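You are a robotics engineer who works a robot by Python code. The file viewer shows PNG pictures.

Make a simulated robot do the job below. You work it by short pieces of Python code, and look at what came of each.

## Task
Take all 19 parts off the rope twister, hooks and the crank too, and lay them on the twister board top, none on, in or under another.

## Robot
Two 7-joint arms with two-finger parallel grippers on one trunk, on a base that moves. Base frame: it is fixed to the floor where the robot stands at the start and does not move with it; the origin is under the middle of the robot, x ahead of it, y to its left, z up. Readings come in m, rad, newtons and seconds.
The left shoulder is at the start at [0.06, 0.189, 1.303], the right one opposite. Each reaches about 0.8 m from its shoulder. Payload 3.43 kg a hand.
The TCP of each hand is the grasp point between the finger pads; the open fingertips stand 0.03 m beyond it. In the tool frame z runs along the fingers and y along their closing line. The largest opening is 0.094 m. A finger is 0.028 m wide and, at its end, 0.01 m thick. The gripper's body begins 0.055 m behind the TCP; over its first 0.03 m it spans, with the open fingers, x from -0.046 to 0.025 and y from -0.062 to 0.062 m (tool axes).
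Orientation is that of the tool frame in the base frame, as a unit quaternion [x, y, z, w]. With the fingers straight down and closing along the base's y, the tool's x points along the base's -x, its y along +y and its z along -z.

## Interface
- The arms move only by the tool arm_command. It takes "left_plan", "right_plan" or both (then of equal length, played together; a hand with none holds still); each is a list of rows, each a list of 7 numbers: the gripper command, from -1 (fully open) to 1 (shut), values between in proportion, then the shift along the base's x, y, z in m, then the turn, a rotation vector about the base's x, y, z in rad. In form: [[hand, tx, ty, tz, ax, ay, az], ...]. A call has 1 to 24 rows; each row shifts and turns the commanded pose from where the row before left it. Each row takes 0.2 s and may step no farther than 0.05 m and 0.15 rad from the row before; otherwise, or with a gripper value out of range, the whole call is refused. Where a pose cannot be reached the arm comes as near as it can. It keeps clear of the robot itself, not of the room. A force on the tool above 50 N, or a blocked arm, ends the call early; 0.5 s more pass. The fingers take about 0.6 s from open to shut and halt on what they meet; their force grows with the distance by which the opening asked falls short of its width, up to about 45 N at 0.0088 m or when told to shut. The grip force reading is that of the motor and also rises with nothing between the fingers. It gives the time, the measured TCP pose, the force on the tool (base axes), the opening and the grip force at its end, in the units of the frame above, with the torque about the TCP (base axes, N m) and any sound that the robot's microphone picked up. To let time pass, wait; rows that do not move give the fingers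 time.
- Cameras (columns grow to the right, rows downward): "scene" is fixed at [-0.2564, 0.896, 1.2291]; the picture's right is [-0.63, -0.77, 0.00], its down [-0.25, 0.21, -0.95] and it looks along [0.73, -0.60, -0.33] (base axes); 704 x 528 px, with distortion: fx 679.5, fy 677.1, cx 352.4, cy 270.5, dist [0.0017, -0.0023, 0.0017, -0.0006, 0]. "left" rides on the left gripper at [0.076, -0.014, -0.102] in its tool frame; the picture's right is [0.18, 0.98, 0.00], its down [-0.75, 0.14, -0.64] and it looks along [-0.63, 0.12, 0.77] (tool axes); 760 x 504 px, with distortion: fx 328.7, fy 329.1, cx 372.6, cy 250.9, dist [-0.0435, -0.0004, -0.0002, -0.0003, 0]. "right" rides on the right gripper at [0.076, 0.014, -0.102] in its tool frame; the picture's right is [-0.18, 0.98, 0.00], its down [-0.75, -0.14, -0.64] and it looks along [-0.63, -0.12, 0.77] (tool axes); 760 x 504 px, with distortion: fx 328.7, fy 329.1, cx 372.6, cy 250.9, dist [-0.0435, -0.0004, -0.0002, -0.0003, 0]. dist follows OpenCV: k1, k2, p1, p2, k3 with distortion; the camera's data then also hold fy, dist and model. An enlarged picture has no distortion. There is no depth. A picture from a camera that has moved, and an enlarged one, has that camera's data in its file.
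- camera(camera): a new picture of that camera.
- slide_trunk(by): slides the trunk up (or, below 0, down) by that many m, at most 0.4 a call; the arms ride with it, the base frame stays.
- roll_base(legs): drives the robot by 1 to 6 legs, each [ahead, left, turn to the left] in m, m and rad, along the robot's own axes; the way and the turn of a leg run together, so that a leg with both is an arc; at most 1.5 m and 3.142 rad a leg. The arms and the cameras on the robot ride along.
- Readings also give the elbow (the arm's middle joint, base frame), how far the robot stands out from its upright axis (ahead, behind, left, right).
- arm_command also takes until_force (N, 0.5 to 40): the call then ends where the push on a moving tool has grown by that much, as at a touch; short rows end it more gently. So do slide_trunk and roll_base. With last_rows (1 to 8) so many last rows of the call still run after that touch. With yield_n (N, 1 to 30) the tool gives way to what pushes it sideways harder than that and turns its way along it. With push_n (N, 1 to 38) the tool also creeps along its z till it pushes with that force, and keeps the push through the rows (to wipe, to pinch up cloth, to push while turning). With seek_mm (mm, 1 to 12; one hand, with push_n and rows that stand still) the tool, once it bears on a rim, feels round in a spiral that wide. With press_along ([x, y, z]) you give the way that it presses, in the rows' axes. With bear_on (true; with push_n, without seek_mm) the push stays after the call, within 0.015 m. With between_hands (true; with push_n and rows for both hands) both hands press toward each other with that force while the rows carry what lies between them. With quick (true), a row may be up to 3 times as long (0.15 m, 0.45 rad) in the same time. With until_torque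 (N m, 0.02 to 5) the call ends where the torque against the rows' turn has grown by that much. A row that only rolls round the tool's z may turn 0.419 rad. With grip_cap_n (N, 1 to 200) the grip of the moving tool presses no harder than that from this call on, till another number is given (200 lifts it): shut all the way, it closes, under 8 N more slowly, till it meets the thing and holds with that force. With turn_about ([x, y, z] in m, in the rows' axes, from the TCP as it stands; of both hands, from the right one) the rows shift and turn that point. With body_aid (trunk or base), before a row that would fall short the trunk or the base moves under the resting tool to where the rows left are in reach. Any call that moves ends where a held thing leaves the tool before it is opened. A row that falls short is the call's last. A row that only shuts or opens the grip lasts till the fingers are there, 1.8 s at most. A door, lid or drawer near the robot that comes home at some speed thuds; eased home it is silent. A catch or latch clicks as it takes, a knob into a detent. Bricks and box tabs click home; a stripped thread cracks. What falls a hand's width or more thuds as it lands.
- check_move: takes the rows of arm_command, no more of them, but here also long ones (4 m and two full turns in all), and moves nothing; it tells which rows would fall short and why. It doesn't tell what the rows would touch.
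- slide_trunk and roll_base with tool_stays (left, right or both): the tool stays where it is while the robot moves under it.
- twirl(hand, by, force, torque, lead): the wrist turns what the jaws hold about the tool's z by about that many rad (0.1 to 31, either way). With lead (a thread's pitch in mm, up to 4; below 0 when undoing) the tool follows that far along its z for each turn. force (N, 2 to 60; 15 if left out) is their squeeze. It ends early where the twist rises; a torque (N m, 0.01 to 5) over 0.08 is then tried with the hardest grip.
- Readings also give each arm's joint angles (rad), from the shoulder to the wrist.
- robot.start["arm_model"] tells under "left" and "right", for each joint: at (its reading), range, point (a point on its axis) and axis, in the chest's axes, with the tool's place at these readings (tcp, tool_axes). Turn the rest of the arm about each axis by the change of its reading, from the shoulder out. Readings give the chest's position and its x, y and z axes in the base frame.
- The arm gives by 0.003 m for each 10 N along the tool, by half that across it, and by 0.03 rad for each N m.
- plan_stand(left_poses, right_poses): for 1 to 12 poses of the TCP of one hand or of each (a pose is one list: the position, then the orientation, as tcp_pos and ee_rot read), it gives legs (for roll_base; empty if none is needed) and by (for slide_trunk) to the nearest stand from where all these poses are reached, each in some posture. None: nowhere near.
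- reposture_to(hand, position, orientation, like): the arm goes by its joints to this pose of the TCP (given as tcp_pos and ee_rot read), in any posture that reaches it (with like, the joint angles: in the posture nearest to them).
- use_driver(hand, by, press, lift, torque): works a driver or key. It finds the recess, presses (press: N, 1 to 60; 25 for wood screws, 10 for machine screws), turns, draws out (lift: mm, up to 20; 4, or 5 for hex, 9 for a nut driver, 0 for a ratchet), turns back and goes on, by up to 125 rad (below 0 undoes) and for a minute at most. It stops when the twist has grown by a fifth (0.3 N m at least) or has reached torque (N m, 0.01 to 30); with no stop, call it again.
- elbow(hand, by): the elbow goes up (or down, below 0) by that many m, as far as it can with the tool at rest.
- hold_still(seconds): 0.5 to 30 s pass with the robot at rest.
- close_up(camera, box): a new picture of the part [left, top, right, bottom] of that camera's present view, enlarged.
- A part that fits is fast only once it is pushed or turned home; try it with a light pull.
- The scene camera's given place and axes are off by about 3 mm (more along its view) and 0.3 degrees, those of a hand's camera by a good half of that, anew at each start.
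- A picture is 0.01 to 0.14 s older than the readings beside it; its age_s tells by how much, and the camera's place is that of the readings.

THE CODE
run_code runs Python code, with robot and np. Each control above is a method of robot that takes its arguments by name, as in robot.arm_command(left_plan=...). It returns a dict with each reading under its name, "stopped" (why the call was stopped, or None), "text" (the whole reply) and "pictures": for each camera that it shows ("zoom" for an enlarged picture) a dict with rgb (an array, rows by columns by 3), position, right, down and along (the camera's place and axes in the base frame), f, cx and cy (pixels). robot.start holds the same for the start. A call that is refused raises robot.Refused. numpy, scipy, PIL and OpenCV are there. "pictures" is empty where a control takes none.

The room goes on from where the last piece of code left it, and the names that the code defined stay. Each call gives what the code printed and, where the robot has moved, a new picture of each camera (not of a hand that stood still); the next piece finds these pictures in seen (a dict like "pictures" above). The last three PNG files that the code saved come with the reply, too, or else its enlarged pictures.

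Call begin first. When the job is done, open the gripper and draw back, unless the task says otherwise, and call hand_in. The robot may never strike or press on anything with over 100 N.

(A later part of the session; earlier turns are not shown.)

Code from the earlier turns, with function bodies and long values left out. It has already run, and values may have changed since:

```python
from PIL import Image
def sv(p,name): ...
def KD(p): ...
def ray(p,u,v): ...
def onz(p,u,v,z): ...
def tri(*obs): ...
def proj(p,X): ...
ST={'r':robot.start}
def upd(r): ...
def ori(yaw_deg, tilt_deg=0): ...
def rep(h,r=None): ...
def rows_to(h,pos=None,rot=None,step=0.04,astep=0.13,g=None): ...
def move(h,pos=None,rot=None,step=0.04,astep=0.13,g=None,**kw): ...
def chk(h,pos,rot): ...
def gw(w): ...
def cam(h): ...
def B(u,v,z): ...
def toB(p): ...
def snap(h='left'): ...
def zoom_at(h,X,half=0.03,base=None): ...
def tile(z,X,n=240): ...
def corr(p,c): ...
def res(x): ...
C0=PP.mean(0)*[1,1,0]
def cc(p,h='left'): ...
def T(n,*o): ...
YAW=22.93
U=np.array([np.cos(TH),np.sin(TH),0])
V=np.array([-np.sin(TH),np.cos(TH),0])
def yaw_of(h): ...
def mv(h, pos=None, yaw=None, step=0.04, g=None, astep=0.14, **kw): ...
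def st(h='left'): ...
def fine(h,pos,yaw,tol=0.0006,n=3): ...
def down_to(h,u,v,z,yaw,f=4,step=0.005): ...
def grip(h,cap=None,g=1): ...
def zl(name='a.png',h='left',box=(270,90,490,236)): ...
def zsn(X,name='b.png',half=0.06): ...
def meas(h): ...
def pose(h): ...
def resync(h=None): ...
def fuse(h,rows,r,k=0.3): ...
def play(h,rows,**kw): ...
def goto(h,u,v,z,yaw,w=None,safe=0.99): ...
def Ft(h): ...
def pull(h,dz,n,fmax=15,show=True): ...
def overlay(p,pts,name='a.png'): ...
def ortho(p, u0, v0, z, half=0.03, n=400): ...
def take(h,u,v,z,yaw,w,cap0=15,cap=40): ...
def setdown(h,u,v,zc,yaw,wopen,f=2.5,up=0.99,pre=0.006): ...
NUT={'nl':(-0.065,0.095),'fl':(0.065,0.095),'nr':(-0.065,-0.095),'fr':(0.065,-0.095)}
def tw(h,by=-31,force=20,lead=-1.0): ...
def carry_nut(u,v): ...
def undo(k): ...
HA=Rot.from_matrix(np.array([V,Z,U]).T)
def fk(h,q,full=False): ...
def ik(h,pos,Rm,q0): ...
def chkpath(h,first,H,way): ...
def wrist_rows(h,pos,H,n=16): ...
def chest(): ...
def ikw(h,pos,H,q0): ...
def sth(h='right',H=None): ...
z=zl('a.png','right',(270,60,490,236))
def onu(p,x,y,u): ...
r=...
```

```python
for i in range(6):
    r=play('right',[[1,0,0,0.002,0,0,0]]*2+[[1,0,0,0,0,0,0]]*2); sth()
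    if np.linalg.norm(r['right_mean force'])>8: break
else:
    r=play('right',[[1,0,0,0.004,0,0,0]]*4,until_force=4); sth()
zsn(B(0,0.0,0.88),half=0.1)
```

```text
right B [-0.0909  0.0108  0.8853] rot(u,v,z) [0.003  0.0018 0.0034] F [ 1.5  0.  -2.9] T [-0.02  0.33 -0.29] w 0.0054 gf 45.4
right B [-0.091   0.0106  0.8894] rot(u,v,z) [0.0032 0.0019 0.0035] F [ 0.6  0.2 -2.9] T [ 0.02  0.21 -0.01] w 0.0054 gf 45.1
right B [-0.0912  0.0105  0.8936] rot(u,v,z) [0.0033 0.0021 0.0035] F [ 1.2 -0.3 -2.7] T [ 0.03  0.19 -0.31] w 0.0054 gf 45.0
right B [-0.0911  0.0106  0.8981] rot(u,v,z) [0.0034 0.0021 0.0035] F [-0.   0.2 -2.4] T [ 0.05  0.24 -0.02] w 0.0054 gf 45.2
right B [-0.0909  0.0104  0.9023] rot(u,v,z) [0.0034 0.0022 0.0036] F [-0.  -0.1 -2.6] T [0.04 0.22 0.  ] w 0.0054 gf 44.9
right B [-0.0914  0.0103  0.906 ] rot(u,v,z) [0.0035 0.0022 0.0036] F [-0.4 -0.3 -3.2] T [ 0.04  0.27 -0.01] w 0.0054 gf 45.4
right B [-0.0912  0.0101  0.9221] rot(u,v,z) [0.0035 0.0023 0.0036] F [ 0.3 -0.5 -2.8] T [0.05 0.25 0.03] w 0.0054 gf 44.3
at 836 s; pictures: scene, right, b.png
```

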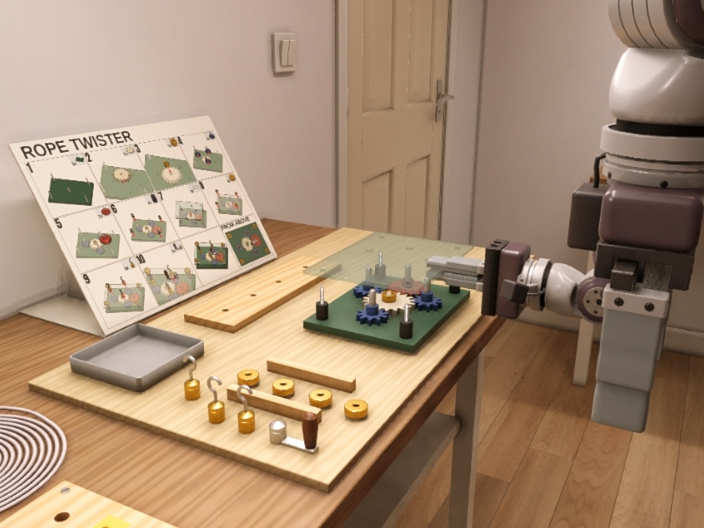

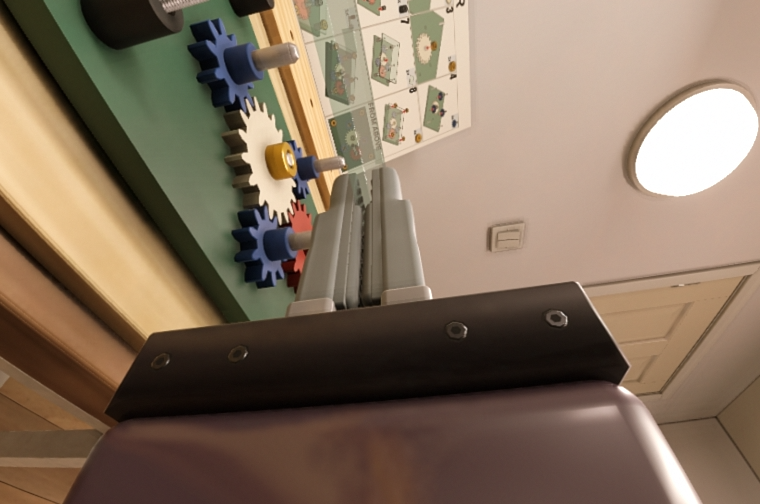

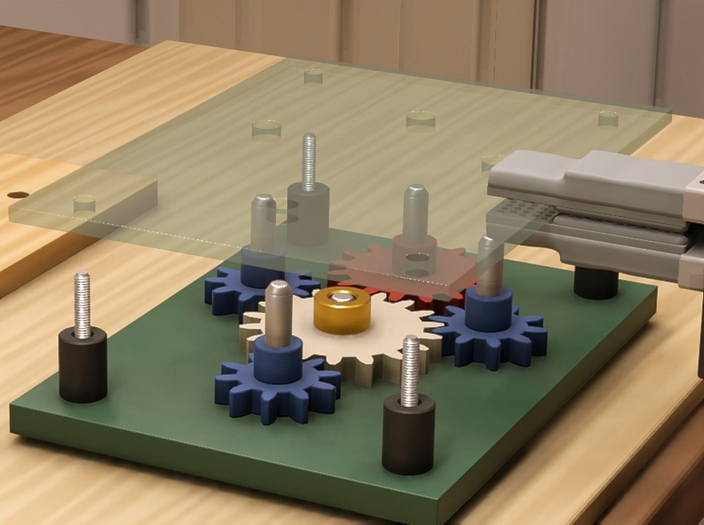

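```python
move('right',B(-0.091,0.010,0.94),None,step=0.01)
move('right',B(-0.171,-0.25,0.94),None,step=0.02); sth()
move('right',B(-0.171,-0.25,0.87),None,step=0.012); 
move('right',B(-0.171,-0.25,0.848),HA,step=0.004,until_force=3); sth()
zl('a.png','right',(230,40,490,236)); zsn(B(-0.10,-0.25,0.84),half=0.1)
```

```text
right B [-0.1714 -0.25    0.9401] rot(u,v,z) [0.0052 0.0014 0.0005] F [ 0.1 -0.3 -2.4] T [ 0.04  0.24 -0.03] w 0.0054 gf 44.6
right B [-0.1705 -0.2501  0.8477] rot(u,v,z) [0.0005 0.0008 0.0017] F [ 0.2  0.2 -3.1] T [0.01 0.23 0.01] w 0.0054 gf 44.7
at 844 s; pictures: scene, right, a.png, b.png
```

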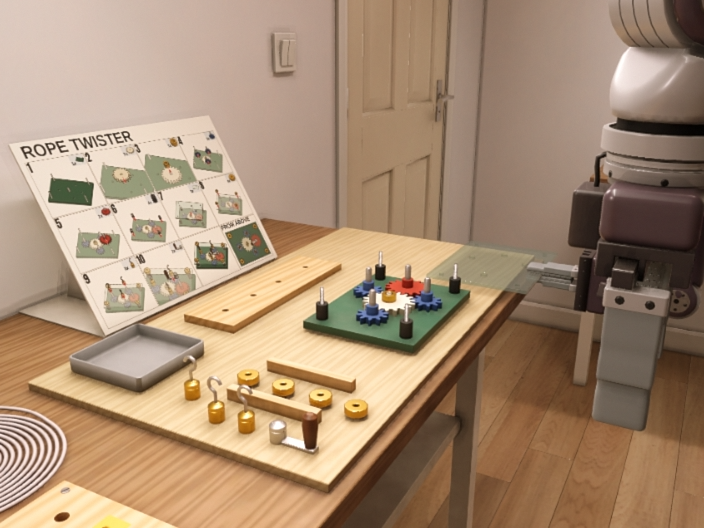

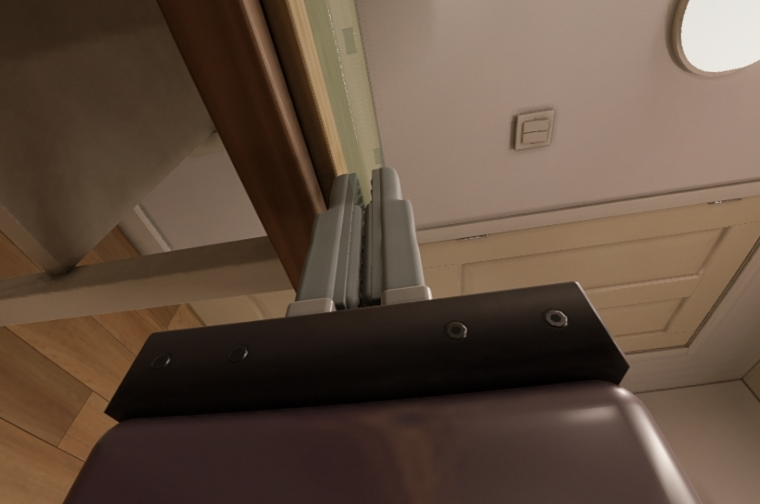

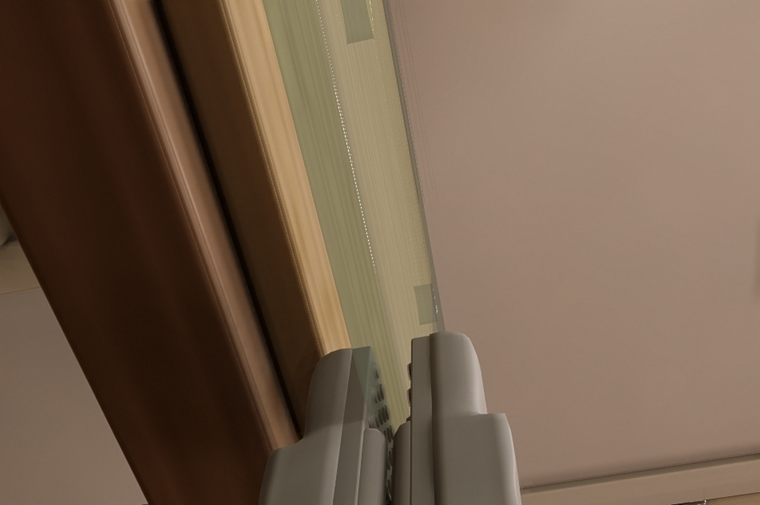

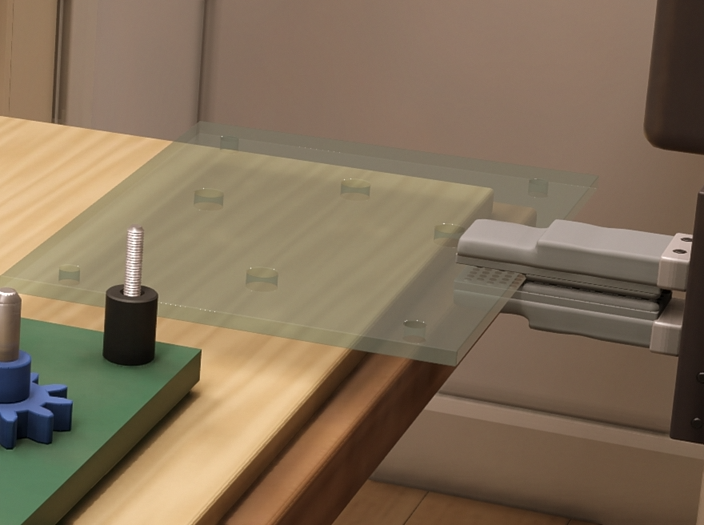

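```python
r=play('right',[[1,0,0,-0.001,0,0,0]]*15,until_force=3); sth()
r=upd(robot.hold_still(seconds=1)); sth()
zl('a.png','right',(230,40,490,236)); zsn(B(-0.10,-0.25,0.84),half=0.1)
```

```text
STOP stopped in row 15 (right hand): the force on the tool changed by as much as was asked; the
right B [-0.1704 -0.2506  0.8347] rot(u,v,z) [ 0.0004 -0.0004  0.0023] F [ 0.7 -0.4  0.9] T [-0.    0.08  0.02] w 0.0054 gf 44.3
right B [-0.1704 -0.2506  0.8347] rot(u,v,z) [ 0.0004 -0.0004  0.0023] F [ 0.7 -0.6  0.8] T [ 0.02  0.07 -0.07] w 0.0054 gf 45.1
at 849 s; pictures: scene, right, a.png, b.png
```

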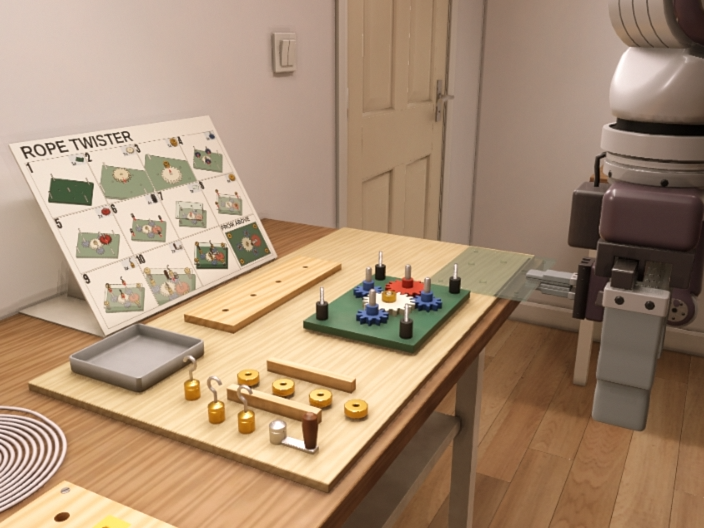

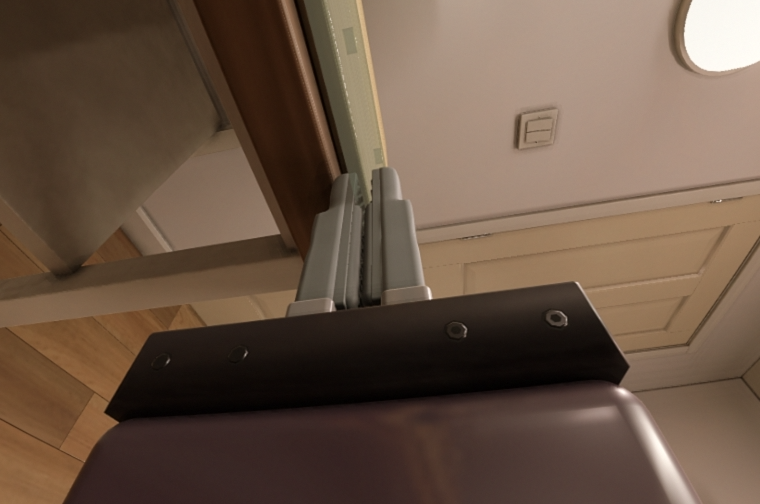

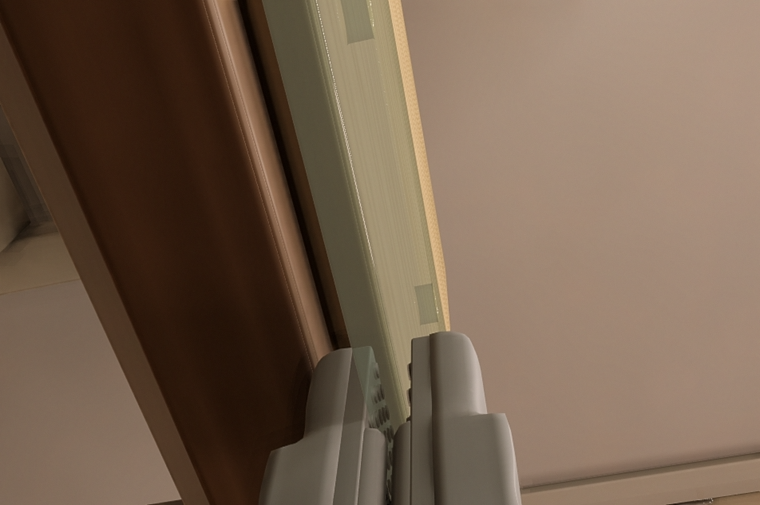

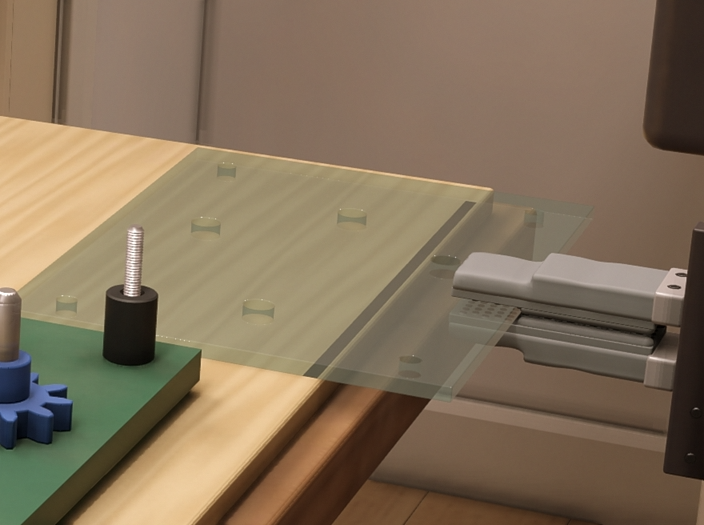

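```python
play('right',[[gw(0.016),0,0,0,0,0,0]]*4); sth()
r=move('right',B(-0.215,-0.25,0.8347),None,step=0.004,until_force=3); sth()
move('right',B(-0.225,-0.22,0.89),None,step=0.015); sth()
zsn(B(-0.10,-0.25,0.84),half=0.1)
r=upd(robot.slide_trunk(by=0.15)); resync(); print(r['chest position'],r['stopped'])
c,Rc=chest(); q0=np.array(ST['r']['right_joint angles'])
q,e,mg=ikw('right',B(-0.30,-0.2,1.05),ori(YAW),[0.15,0.3,0.5,2.0,0,0.3,-0.15]); print(q,e,mg)
print([np.round(toB(c+Rc@(lambda o:o[0]+o[1][:,2]*0.03)(fk('right',q0+(q-q0)*s))),3) for s in np.linspace(0,1,9)])
```

```text
right B [-0.1704 -0.2505  0.8348] rot(u,v,z) [ 0.0008 -0.001   0.0023] F [-0.  -0.2 -0. ] T [0.   0.03 0.  ] w 0.0162 gf 0.1
right B [-0.2151 -0.2499  0.8346] rot(u,v,z) [ 0.001  -0.0014  0.0023] F [-0.1  0.   0. ] T [ 0.02 -0.01  0.01] w 0.0162 gf 0.1
right B [-0.225  -0.2199  0.8903] rot(u,v,z) [ 0.0012 -0.0017  0.0024] F [0.4 0.4 0. ] T [0.04 0.02 0.01] w 0.0162 gf 0.2
[-0.1953, 0.0466, 1.3029] None
[ 0.2163  0.4317  0.5265  1.9489 -0.0049  0.234  -0.2109] 0.00018560683935978228 0.6166946553408521
[array([-0.195, -0.223,  1.041]), array([-0.173, -0.23 ,  1.014]), array([-0.163, -0.238,  0.992]), array([-0.164, -0.243,  0.977]), array([-0.175, -0.245,  0.969]), array([-0.196, -0.243,  0.969]), array([-0.225, -0.234,  0.978]), array([-0.26 , -0.22 ,  0.995]), array([-0.3 , -0.2 ,  1.02])]
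at 857 s; pictures: scene, right, left, b.png
```

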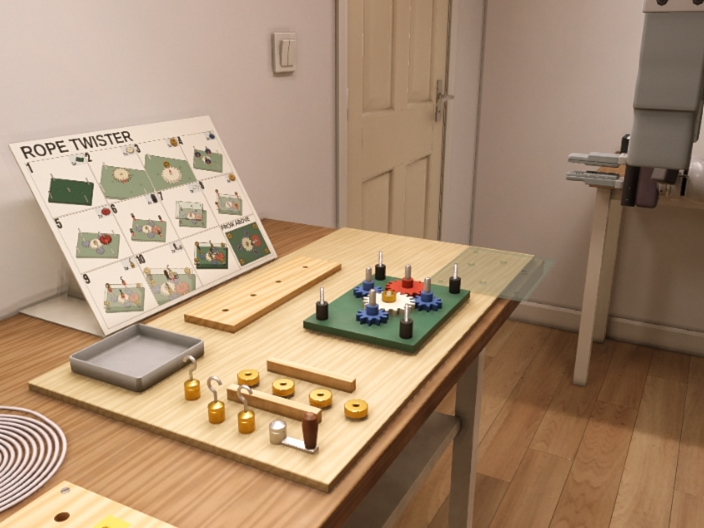

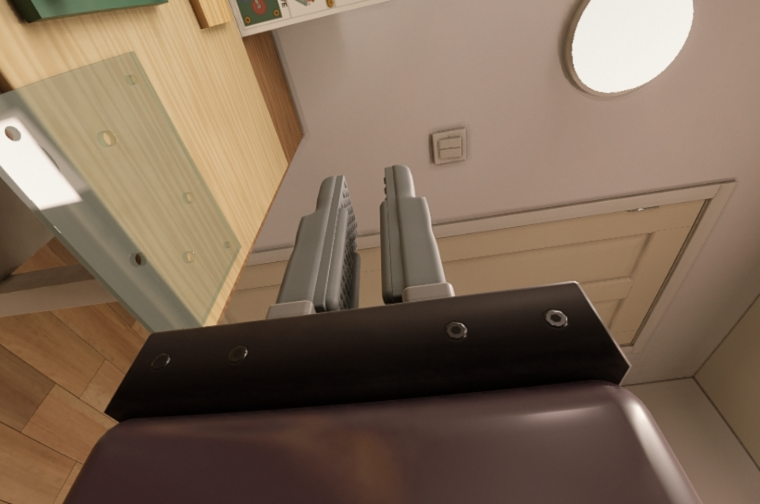

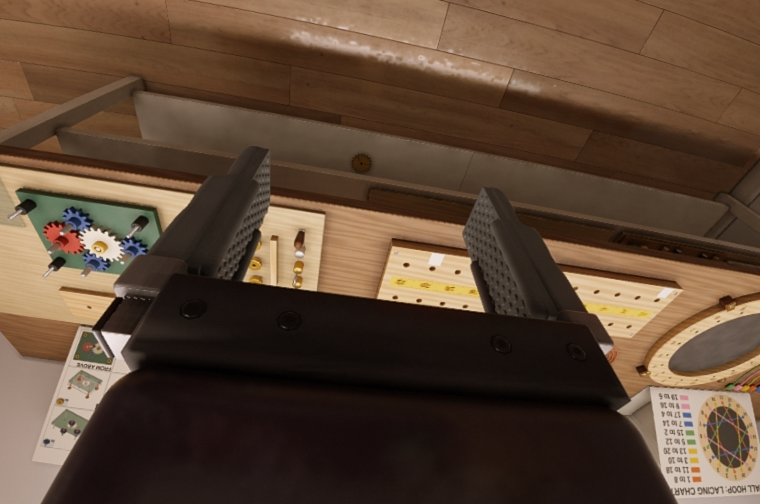

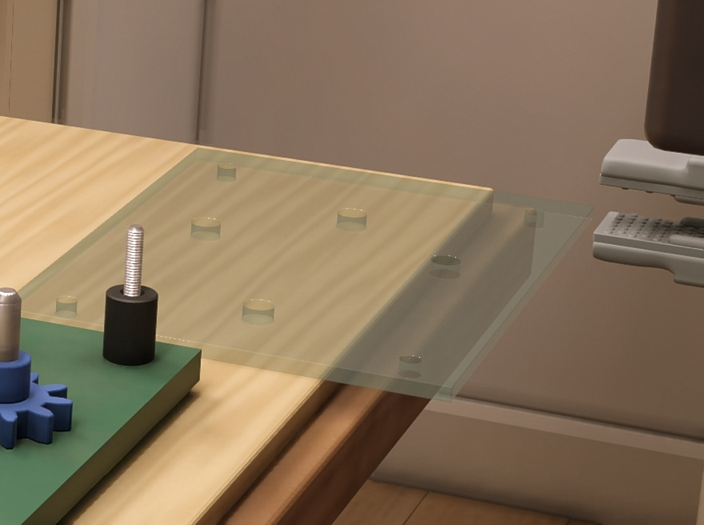

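```python
r=upd(robot.reposture_to(hand='right',position=[float(x) for x in B(-0.33,-0.2,1.09)],orientation=[float(x) for x in ori(YAW).as_quat()],like=[float(x) for x in q])); resync(); print(r['stopped']); st('right')
x,y,hd=r['robot x, y, heading']; cur=toB([x,y,0]); print(cur,r['stands out'])
d=np.array([-0.445,-0.07])-cur[:2]
r=upd(robot.roll_base(legs=[[float(d[0]),float(d[1]),0.0]])); resync(); x,y,hd=r['robot x, y, heading']; print(toB([x,y,0]),hd,r['stopped'])
goto('right',-0.12,-0.26,1.06,YAW,w=0.07); st('right')
p=snap('right')
overlay(p,[B(u,v,0.838) for u in (-0.164,0.006) for v in (-0.375,-0.145)]+[B(u,v,0.8934) for u,v in NUT.values()])
```

```text
None
right B [-0.3306 -0.1994  1.0909] yaw 22.7 tilt 0.11 F [0.0, -0.2, 0.6] T [0.01, -0.02, 0.01] w 0.0162 gf 0.1 []
[-0.6686  0.055   0.    ] [0.384, 0.254, 0.442, 0.306]
[-0.4431 -0.0676  0.    ] 0.401 None
right B [-0.1202 -0.2595  1.0601] yaw 22.9 tilt 0.05 F [-0.6, -0.7, -0.4] T [0.03, 0.01, -0.04] w 0.0702 gf 0.1 []
at 865 s; pictures: scene, right, left, a.png
```

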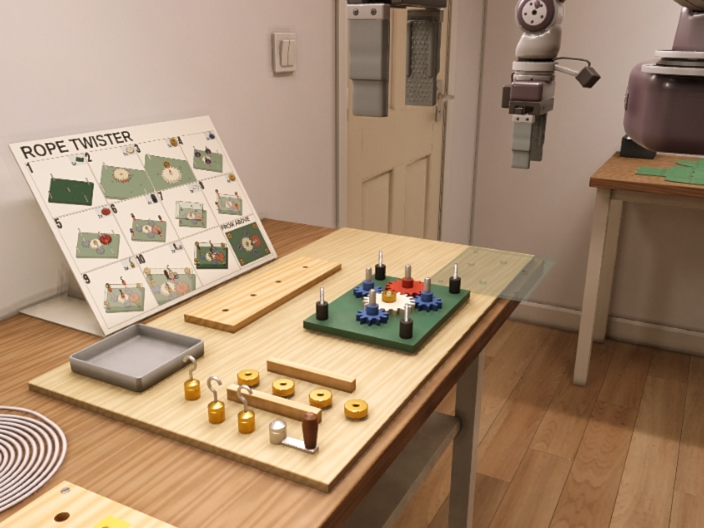

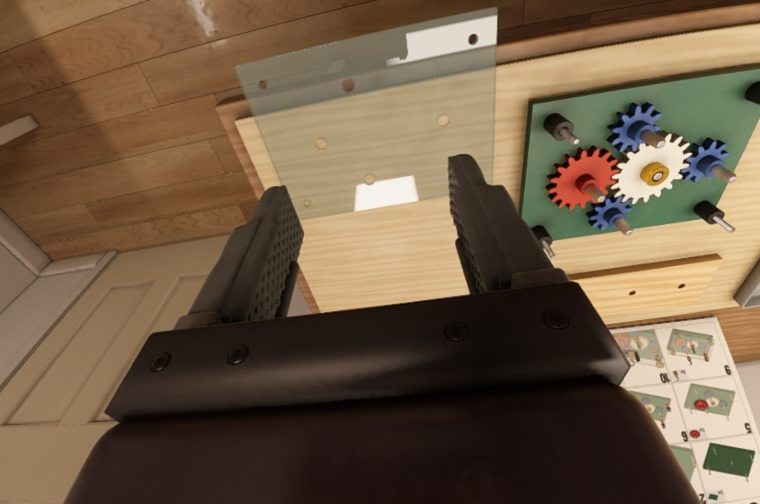

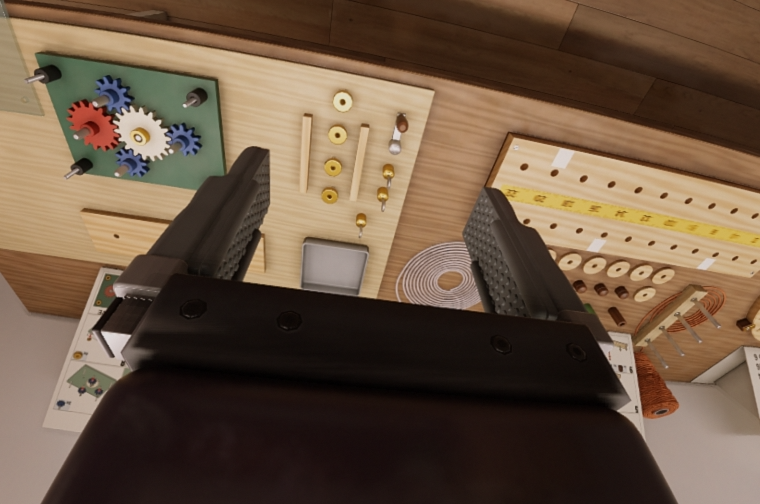

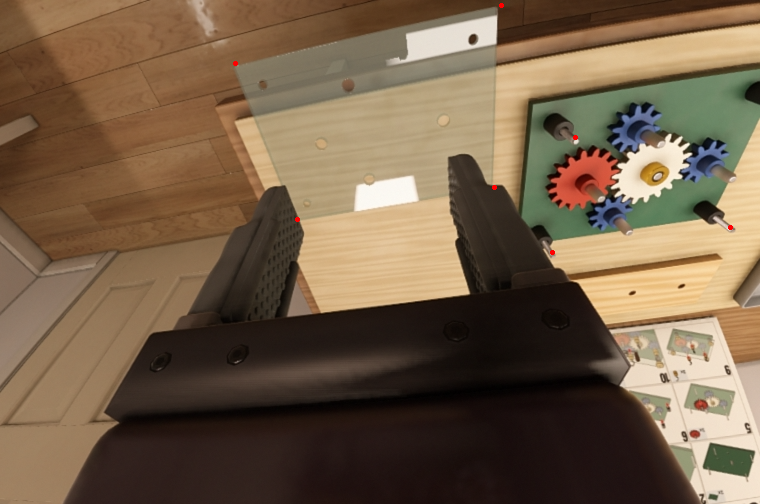

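```python
goto('right',-0.190,-0.26,0.90,YAW,w=0.07)
r=mv('right',B(-0.190,-0.26,0.8632),YAW,step=0.005,until_force=3); st('right')
if not r['stopped']:
    mv('right',B(-0.190,-0.26,0.8632),YAW)
    r=mv('right',B(-0.145,-0.26,0.8632),YAW,step=0.003,until_force=7); st('right')
zsn(B(-0.10,-0.25,0.84),half=0.1)
```

```text
right B [-0.1899 -0.2599  0.8633] yaw 22.9 tilt 0.03 F [-0.3, 0.4, -0.7] T [0.0, 0.02, 0.02] w 0.0702 gf 0.1 []
right B [-0.1451 -0.2598  0.8631] yaw 22.9 tilt 0.03 F [0.3, -0.1, -0.3] T [-0.03, 0.02, 0.02] w 0.0702 gf 0.1 []
at 874 s; pictures: scene, right, b.png
```

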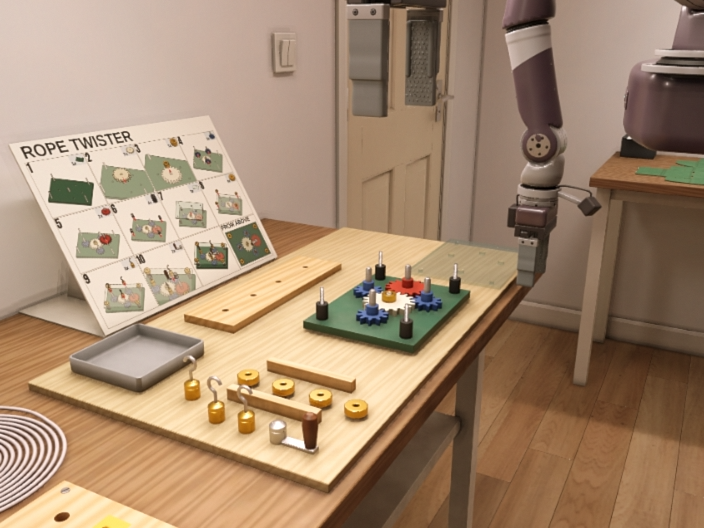

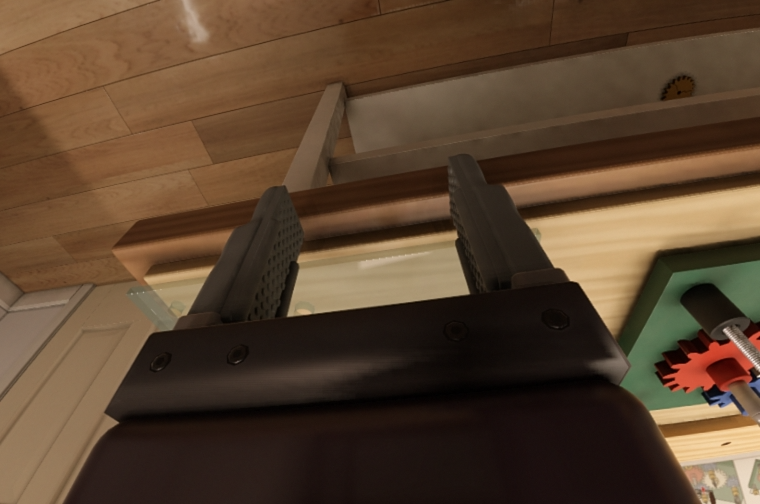

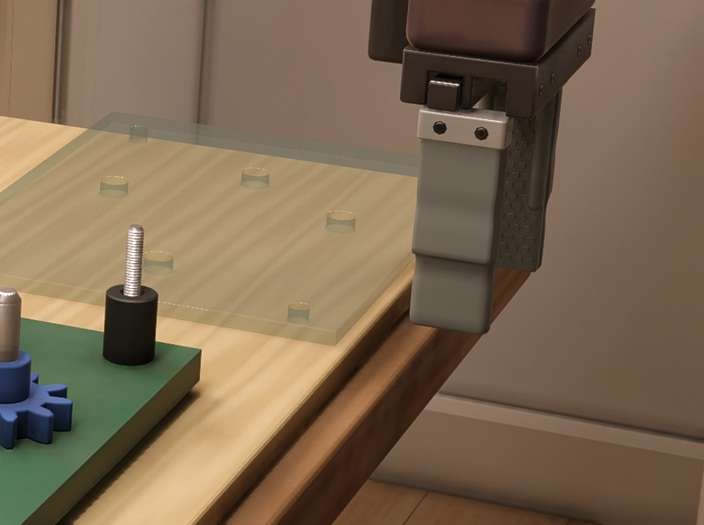

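```python
z=zsn(B(-0.10,-0.25,0.84),half=0.1)
print([toB(onz(z,*uv,0.838)) for uv in [(113,111),(337,331)]])
mv('right',B(-0.16,-0.26,0.8632),YAW,step=0.005)
goto('right',-0.10,-0.26,1.10,YAW,w=0.094); st('right')
p=snap('right')
ortho(p,-0.05,-0.27,0.838,0.18,720).save('a.png')
zsn(B(-0.10,-0.25,0.84),half=0.1)
```

```text
[array([ 0.0561, -0.4124,  0.838 ]), array([-0.1142, -0.1808,  0.838 ])]
right B [-0.0999 -0.26    1.0998] yaw 22.9 tilt 0.03 F [0.3, -0.1, -0.8] T [0.0, -0.03, -0.01] w 0.0939 gf 0.0 []
at 879 s; pictures: scene, right, a.png, b.png
```

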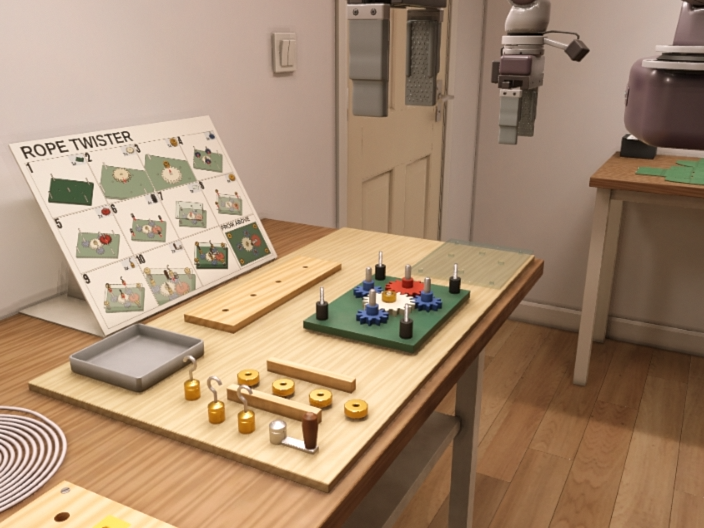

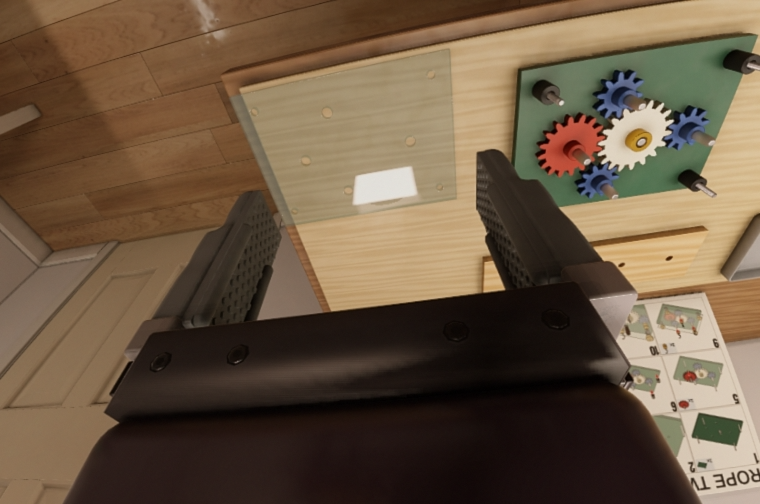

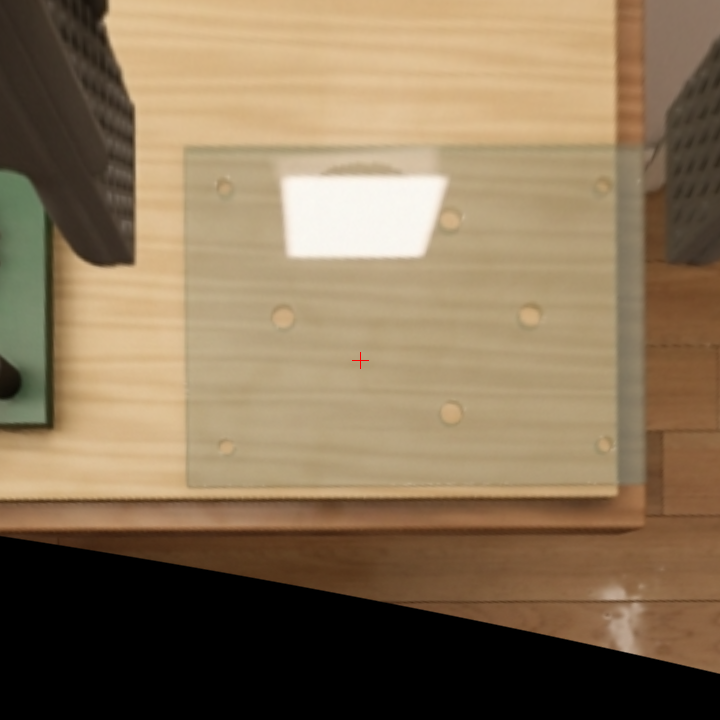

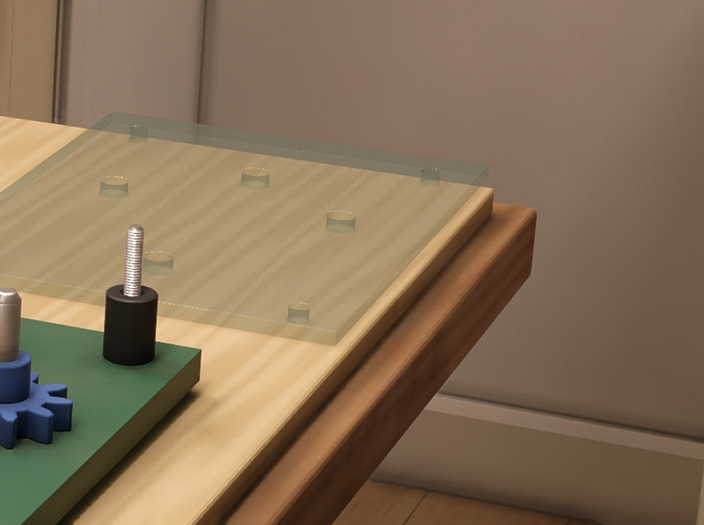

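```python
goto('right',-0.028,-0.440,0.90,YAW+90,w=0.08)
r=mv('right',B(-0.028,-0.440,0.863),YAW+90,step=0.005,until_force=3); st('right')
M=Image.new('RGB',(704*2,525*2))
def sz(): return robot.close_up(camera='scene',box=[400,205,560,325])['pictures']['zoom']
if not r['stopped']:
    mv('right',B(-0.028,-0.440,0.863),YAW+90)
    for i,v in enumerate([-0.430,-0.425,-0.420,-0.415]):
        r=mv('right',B(-0.028,v,0.863),YAW+90,step=0.0015,until_force=7); st('right')
        z=sz(); M.paste(Image.fromarray(z['rgb']),(704*(i%2),525*(i//2)))
        if r['stopped']: break
M.save('a.png')
```

```text
right B [-0.0279 -0.4402  0.8636] yaw 113.0 tilt 0.08 F [1.2, -0.5, 0.0] T [0.0, 0.01, -0.03] w 0.0801 gf 0.0 []
right B [-0.0279 -0.43    0.8629] yaw 112.9 tilt 0.11 F [0.1, 0.0, 0.6] T [0.02, -0.01, 0.03] w 0.0801 gf 0.1 []
right B [-0.0281 -0.425   0.863 ] yaw 112.9 tilt 0.11 F [-0.6, -0.4, 0.1] T [-0.04, 0.0, 0.02] w 0.0801 gf 0.0 []
right B [-0.0279 -0.4196  0.863 ] yaw 113.0 tilt 0.03 F [-0.2, 0.6, -0.1] T [-0.01, 0.02, -0.01] w 0.0801 gf 0.1 []
right B [-0.0276 -0.4151  0.8629] yaw 113.0 tilt 0.03 F [0.6, -0.5, 0.4] T [0.0, 0.02, 0.02] w 0.0801 gf 0.1 []
at 892 s; pictures: scene, right, a.png
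```

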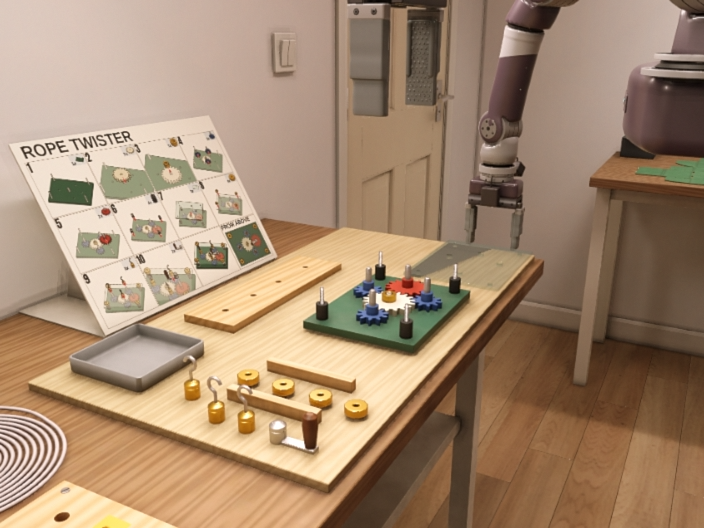

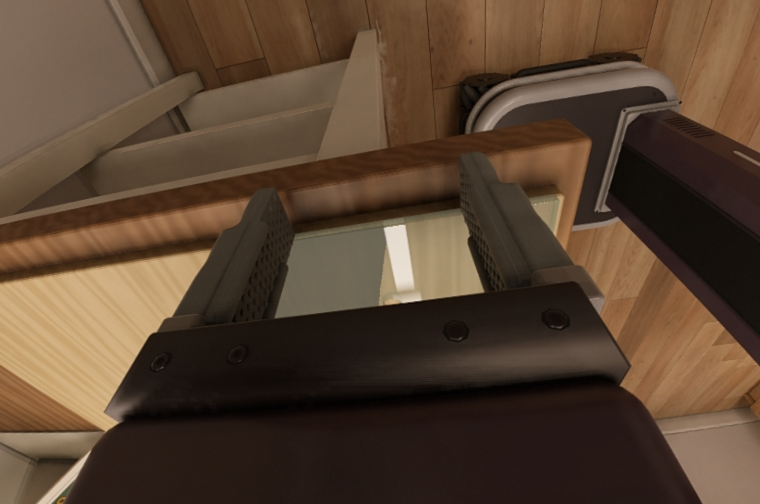

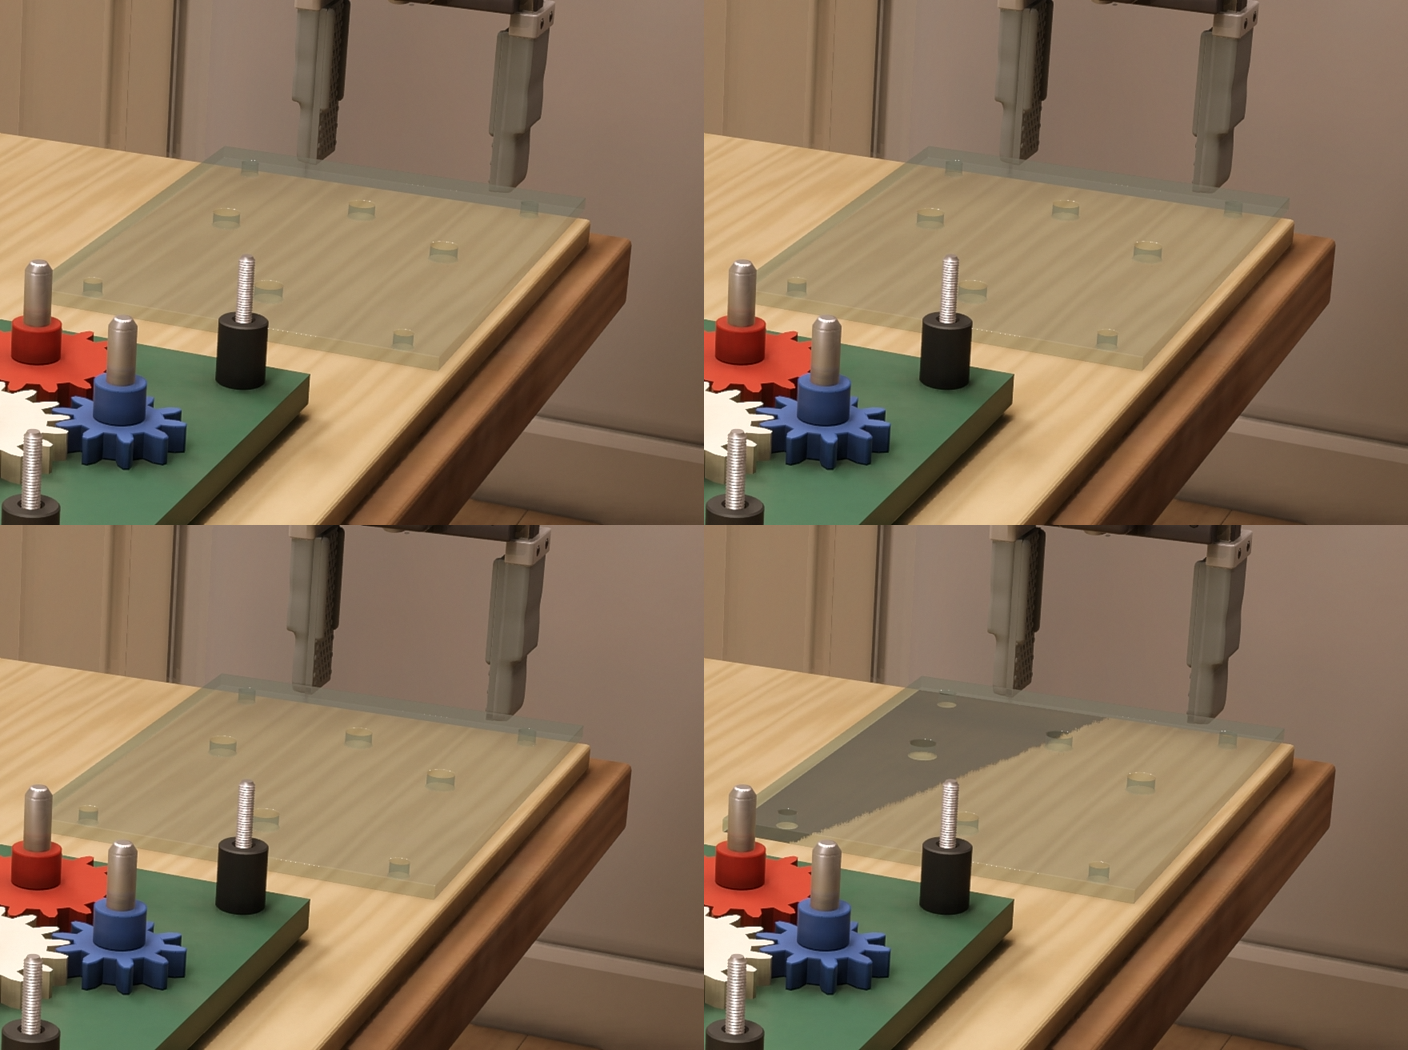

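```python
M=Image.new('RGB',(704*2,525*2))
for i,v in enumerate([-0.408,-0.401,-0.394,-0.387]):
    r=mv('right',B(-0.028,v,0.863),YAW+90,step=0.0015,until_force=7); st('right')
    z=sz(); M.paste(Image.fromarray(z['rgb']),(704*(i%2),525*(i//2)))
    if r['stopped']: break
M.save('b.png')
mv('right',B(-0.028,-0.397,0.865),YAW+90,step=0.003)
goto('right',-0.06,-0.26,1.12,YAW,w=0.094); st('right')
p=snap('right')
ortho(p,-0.03,-0.25,0.838,0.18,720).save('a.png')
```

```text
right B [-0.028  -0.4082  0.8629] yaw 113.0 tilt 0.03 F [-0.8, -1.1, 0.3] T [0.0, 0.03, -0.01] w 0.0801 gf 0.2 []
right B [-0.0279 -0.4007  0.863 ] yaw 113.0 tilt 0.03 F [0.8, -0.9, -1.1] T [-0.06, 0.01, -0.05] w 0.0801 gf 0.2 []
right B [-0.028  -0.3941  0.8632] yaw 112.8 tilt 0.07 F [-0.1, -0.3, -0.1] T [0.0, -0.04, 0.01] w 0.0801 gf 0.0 []
right B [-0.0279 -0.3874  0.863 ] yaw 112.8 tilt 0.07 F [-0.6, -1.0, -0.1] T [0.04, 0.0, 0.03] w 0.0801 gf 0.1 []
right B [-0.0601 -0.26    1.1205] yaw 22.9 tilt 0.03 F [0.2, -0.2, 0.1] T [-0.01, 0.02, 0.0] w 0.0939 gf 0.1 []
at 907 s; pictures: scene, right, b.png, a.png
```

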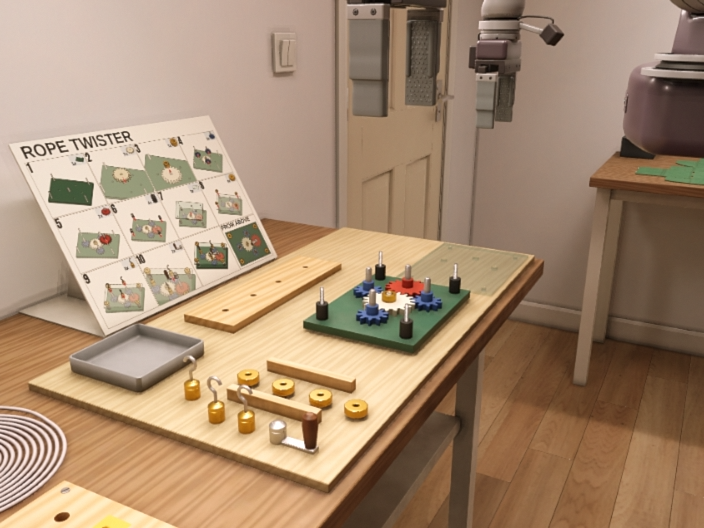

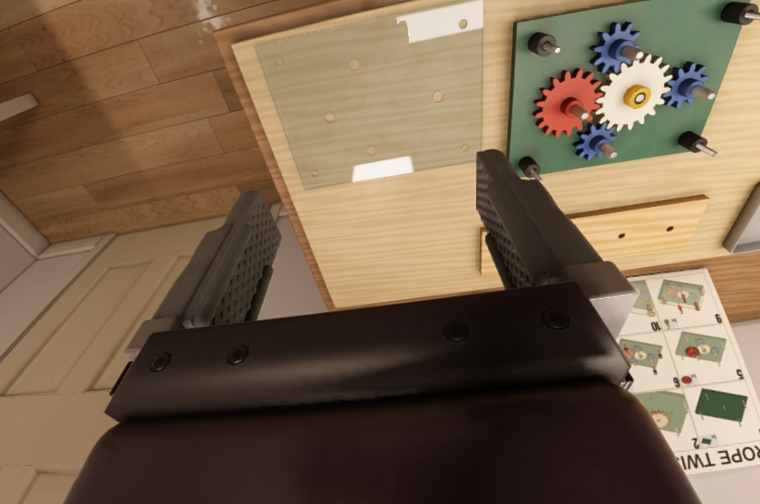

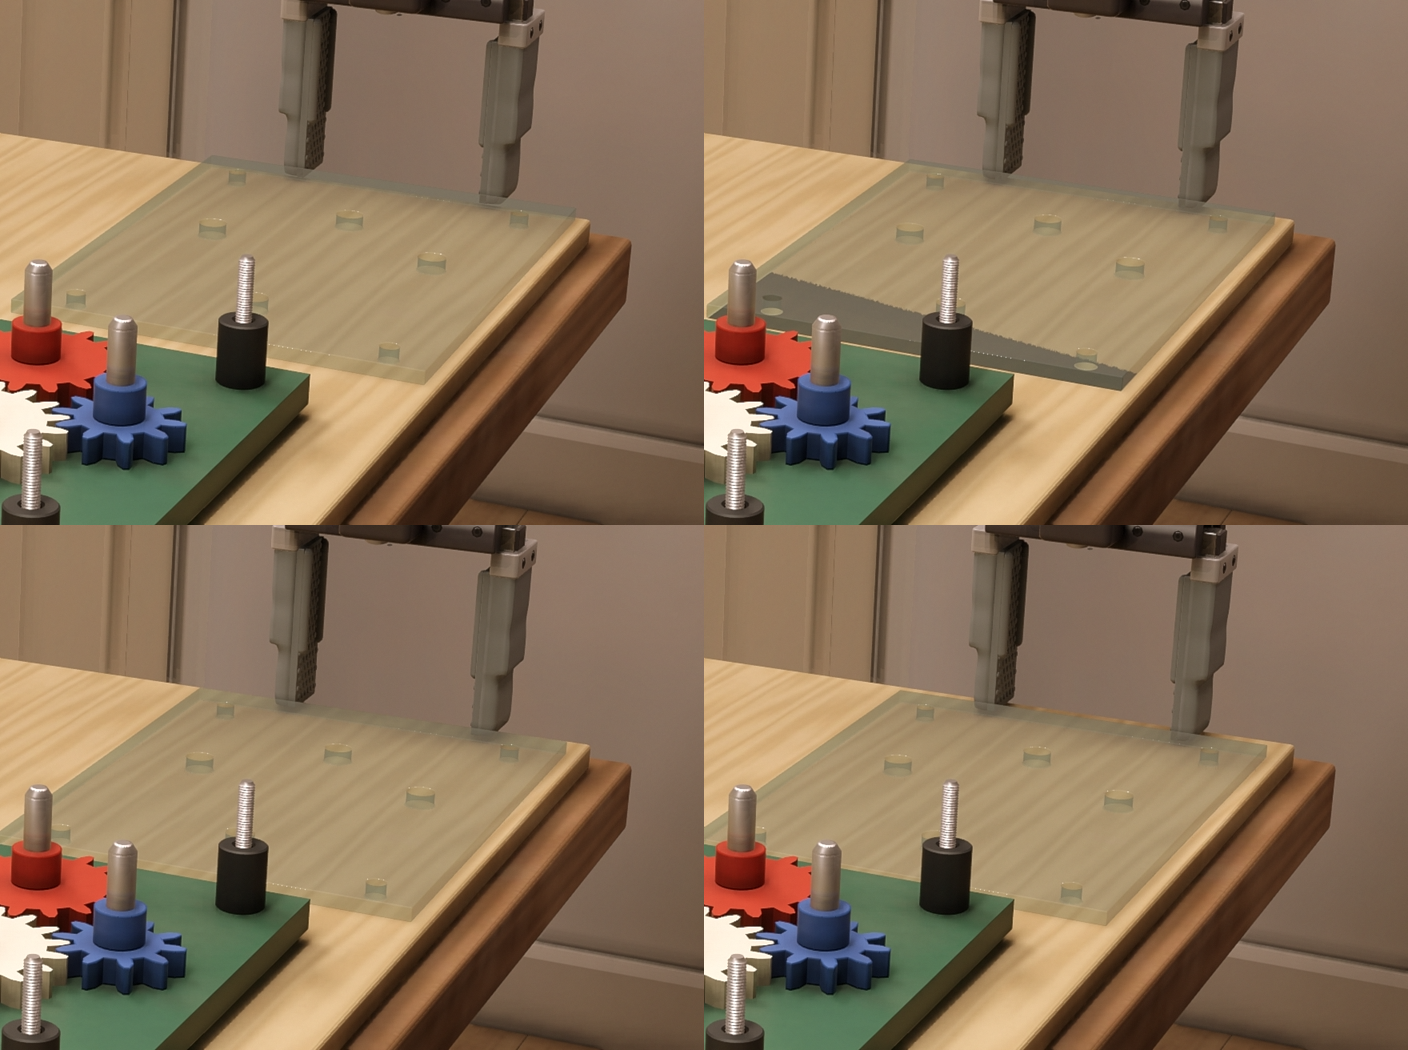

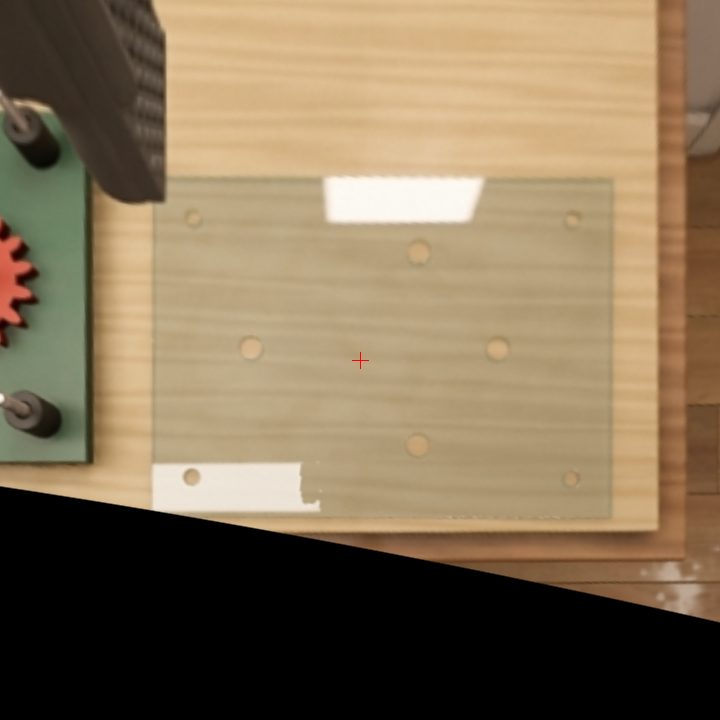

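```python
goto('right',-0.15,-0.3,1.08,YAW,w=0.094)
resync('left')
goto('left',-0.04,0.0,1.03,YAW,w=0.094); st()
GE={'L':(0,0.066),'N':(-0.0485,-0.018),'F':(0.0485,-0.018),'R':(0,-0.0575),'S':(0,0.010)}
M=Image.new('RGB',(300*5,600))
p=snap()
items=[('nl',NUT['nl'],0.8934),('nr',NUT['nr'],0.8934),('L',GE['L'],0.8945),('N',GE['N'],0.8945),('R',GE['R'],0.8945),('S',GE['S'],0.868),('F',GE['F'],0.8945),('fl',NUT['fl'],0.8934)]
for i,(k,(u,v),zz) in enumerate(items):
    z=cc(zoom_at('left',B(u,v,zz),0.02,p)); M.paste(ortho(z,u,v,zz,0.015,300),(300*(i%5),300*(i//5)))
M.save('a.png')
zsn(B(0,0,0.86),half=0.07)
```

```text
resync left [-0.0026 -0.003   0.0006] [-0.0004  0.002  -0.0015]
left B [-0.0397  0.0002  1.0299] yaw 22.9 tilt 0.03 F [-0.1, -1.0, 0.2] T [0.01, -0.05, -0.01] w 0.094 gf 0.0 []
at 913 s; pictures: scene, right, left, a.png, b.png
```

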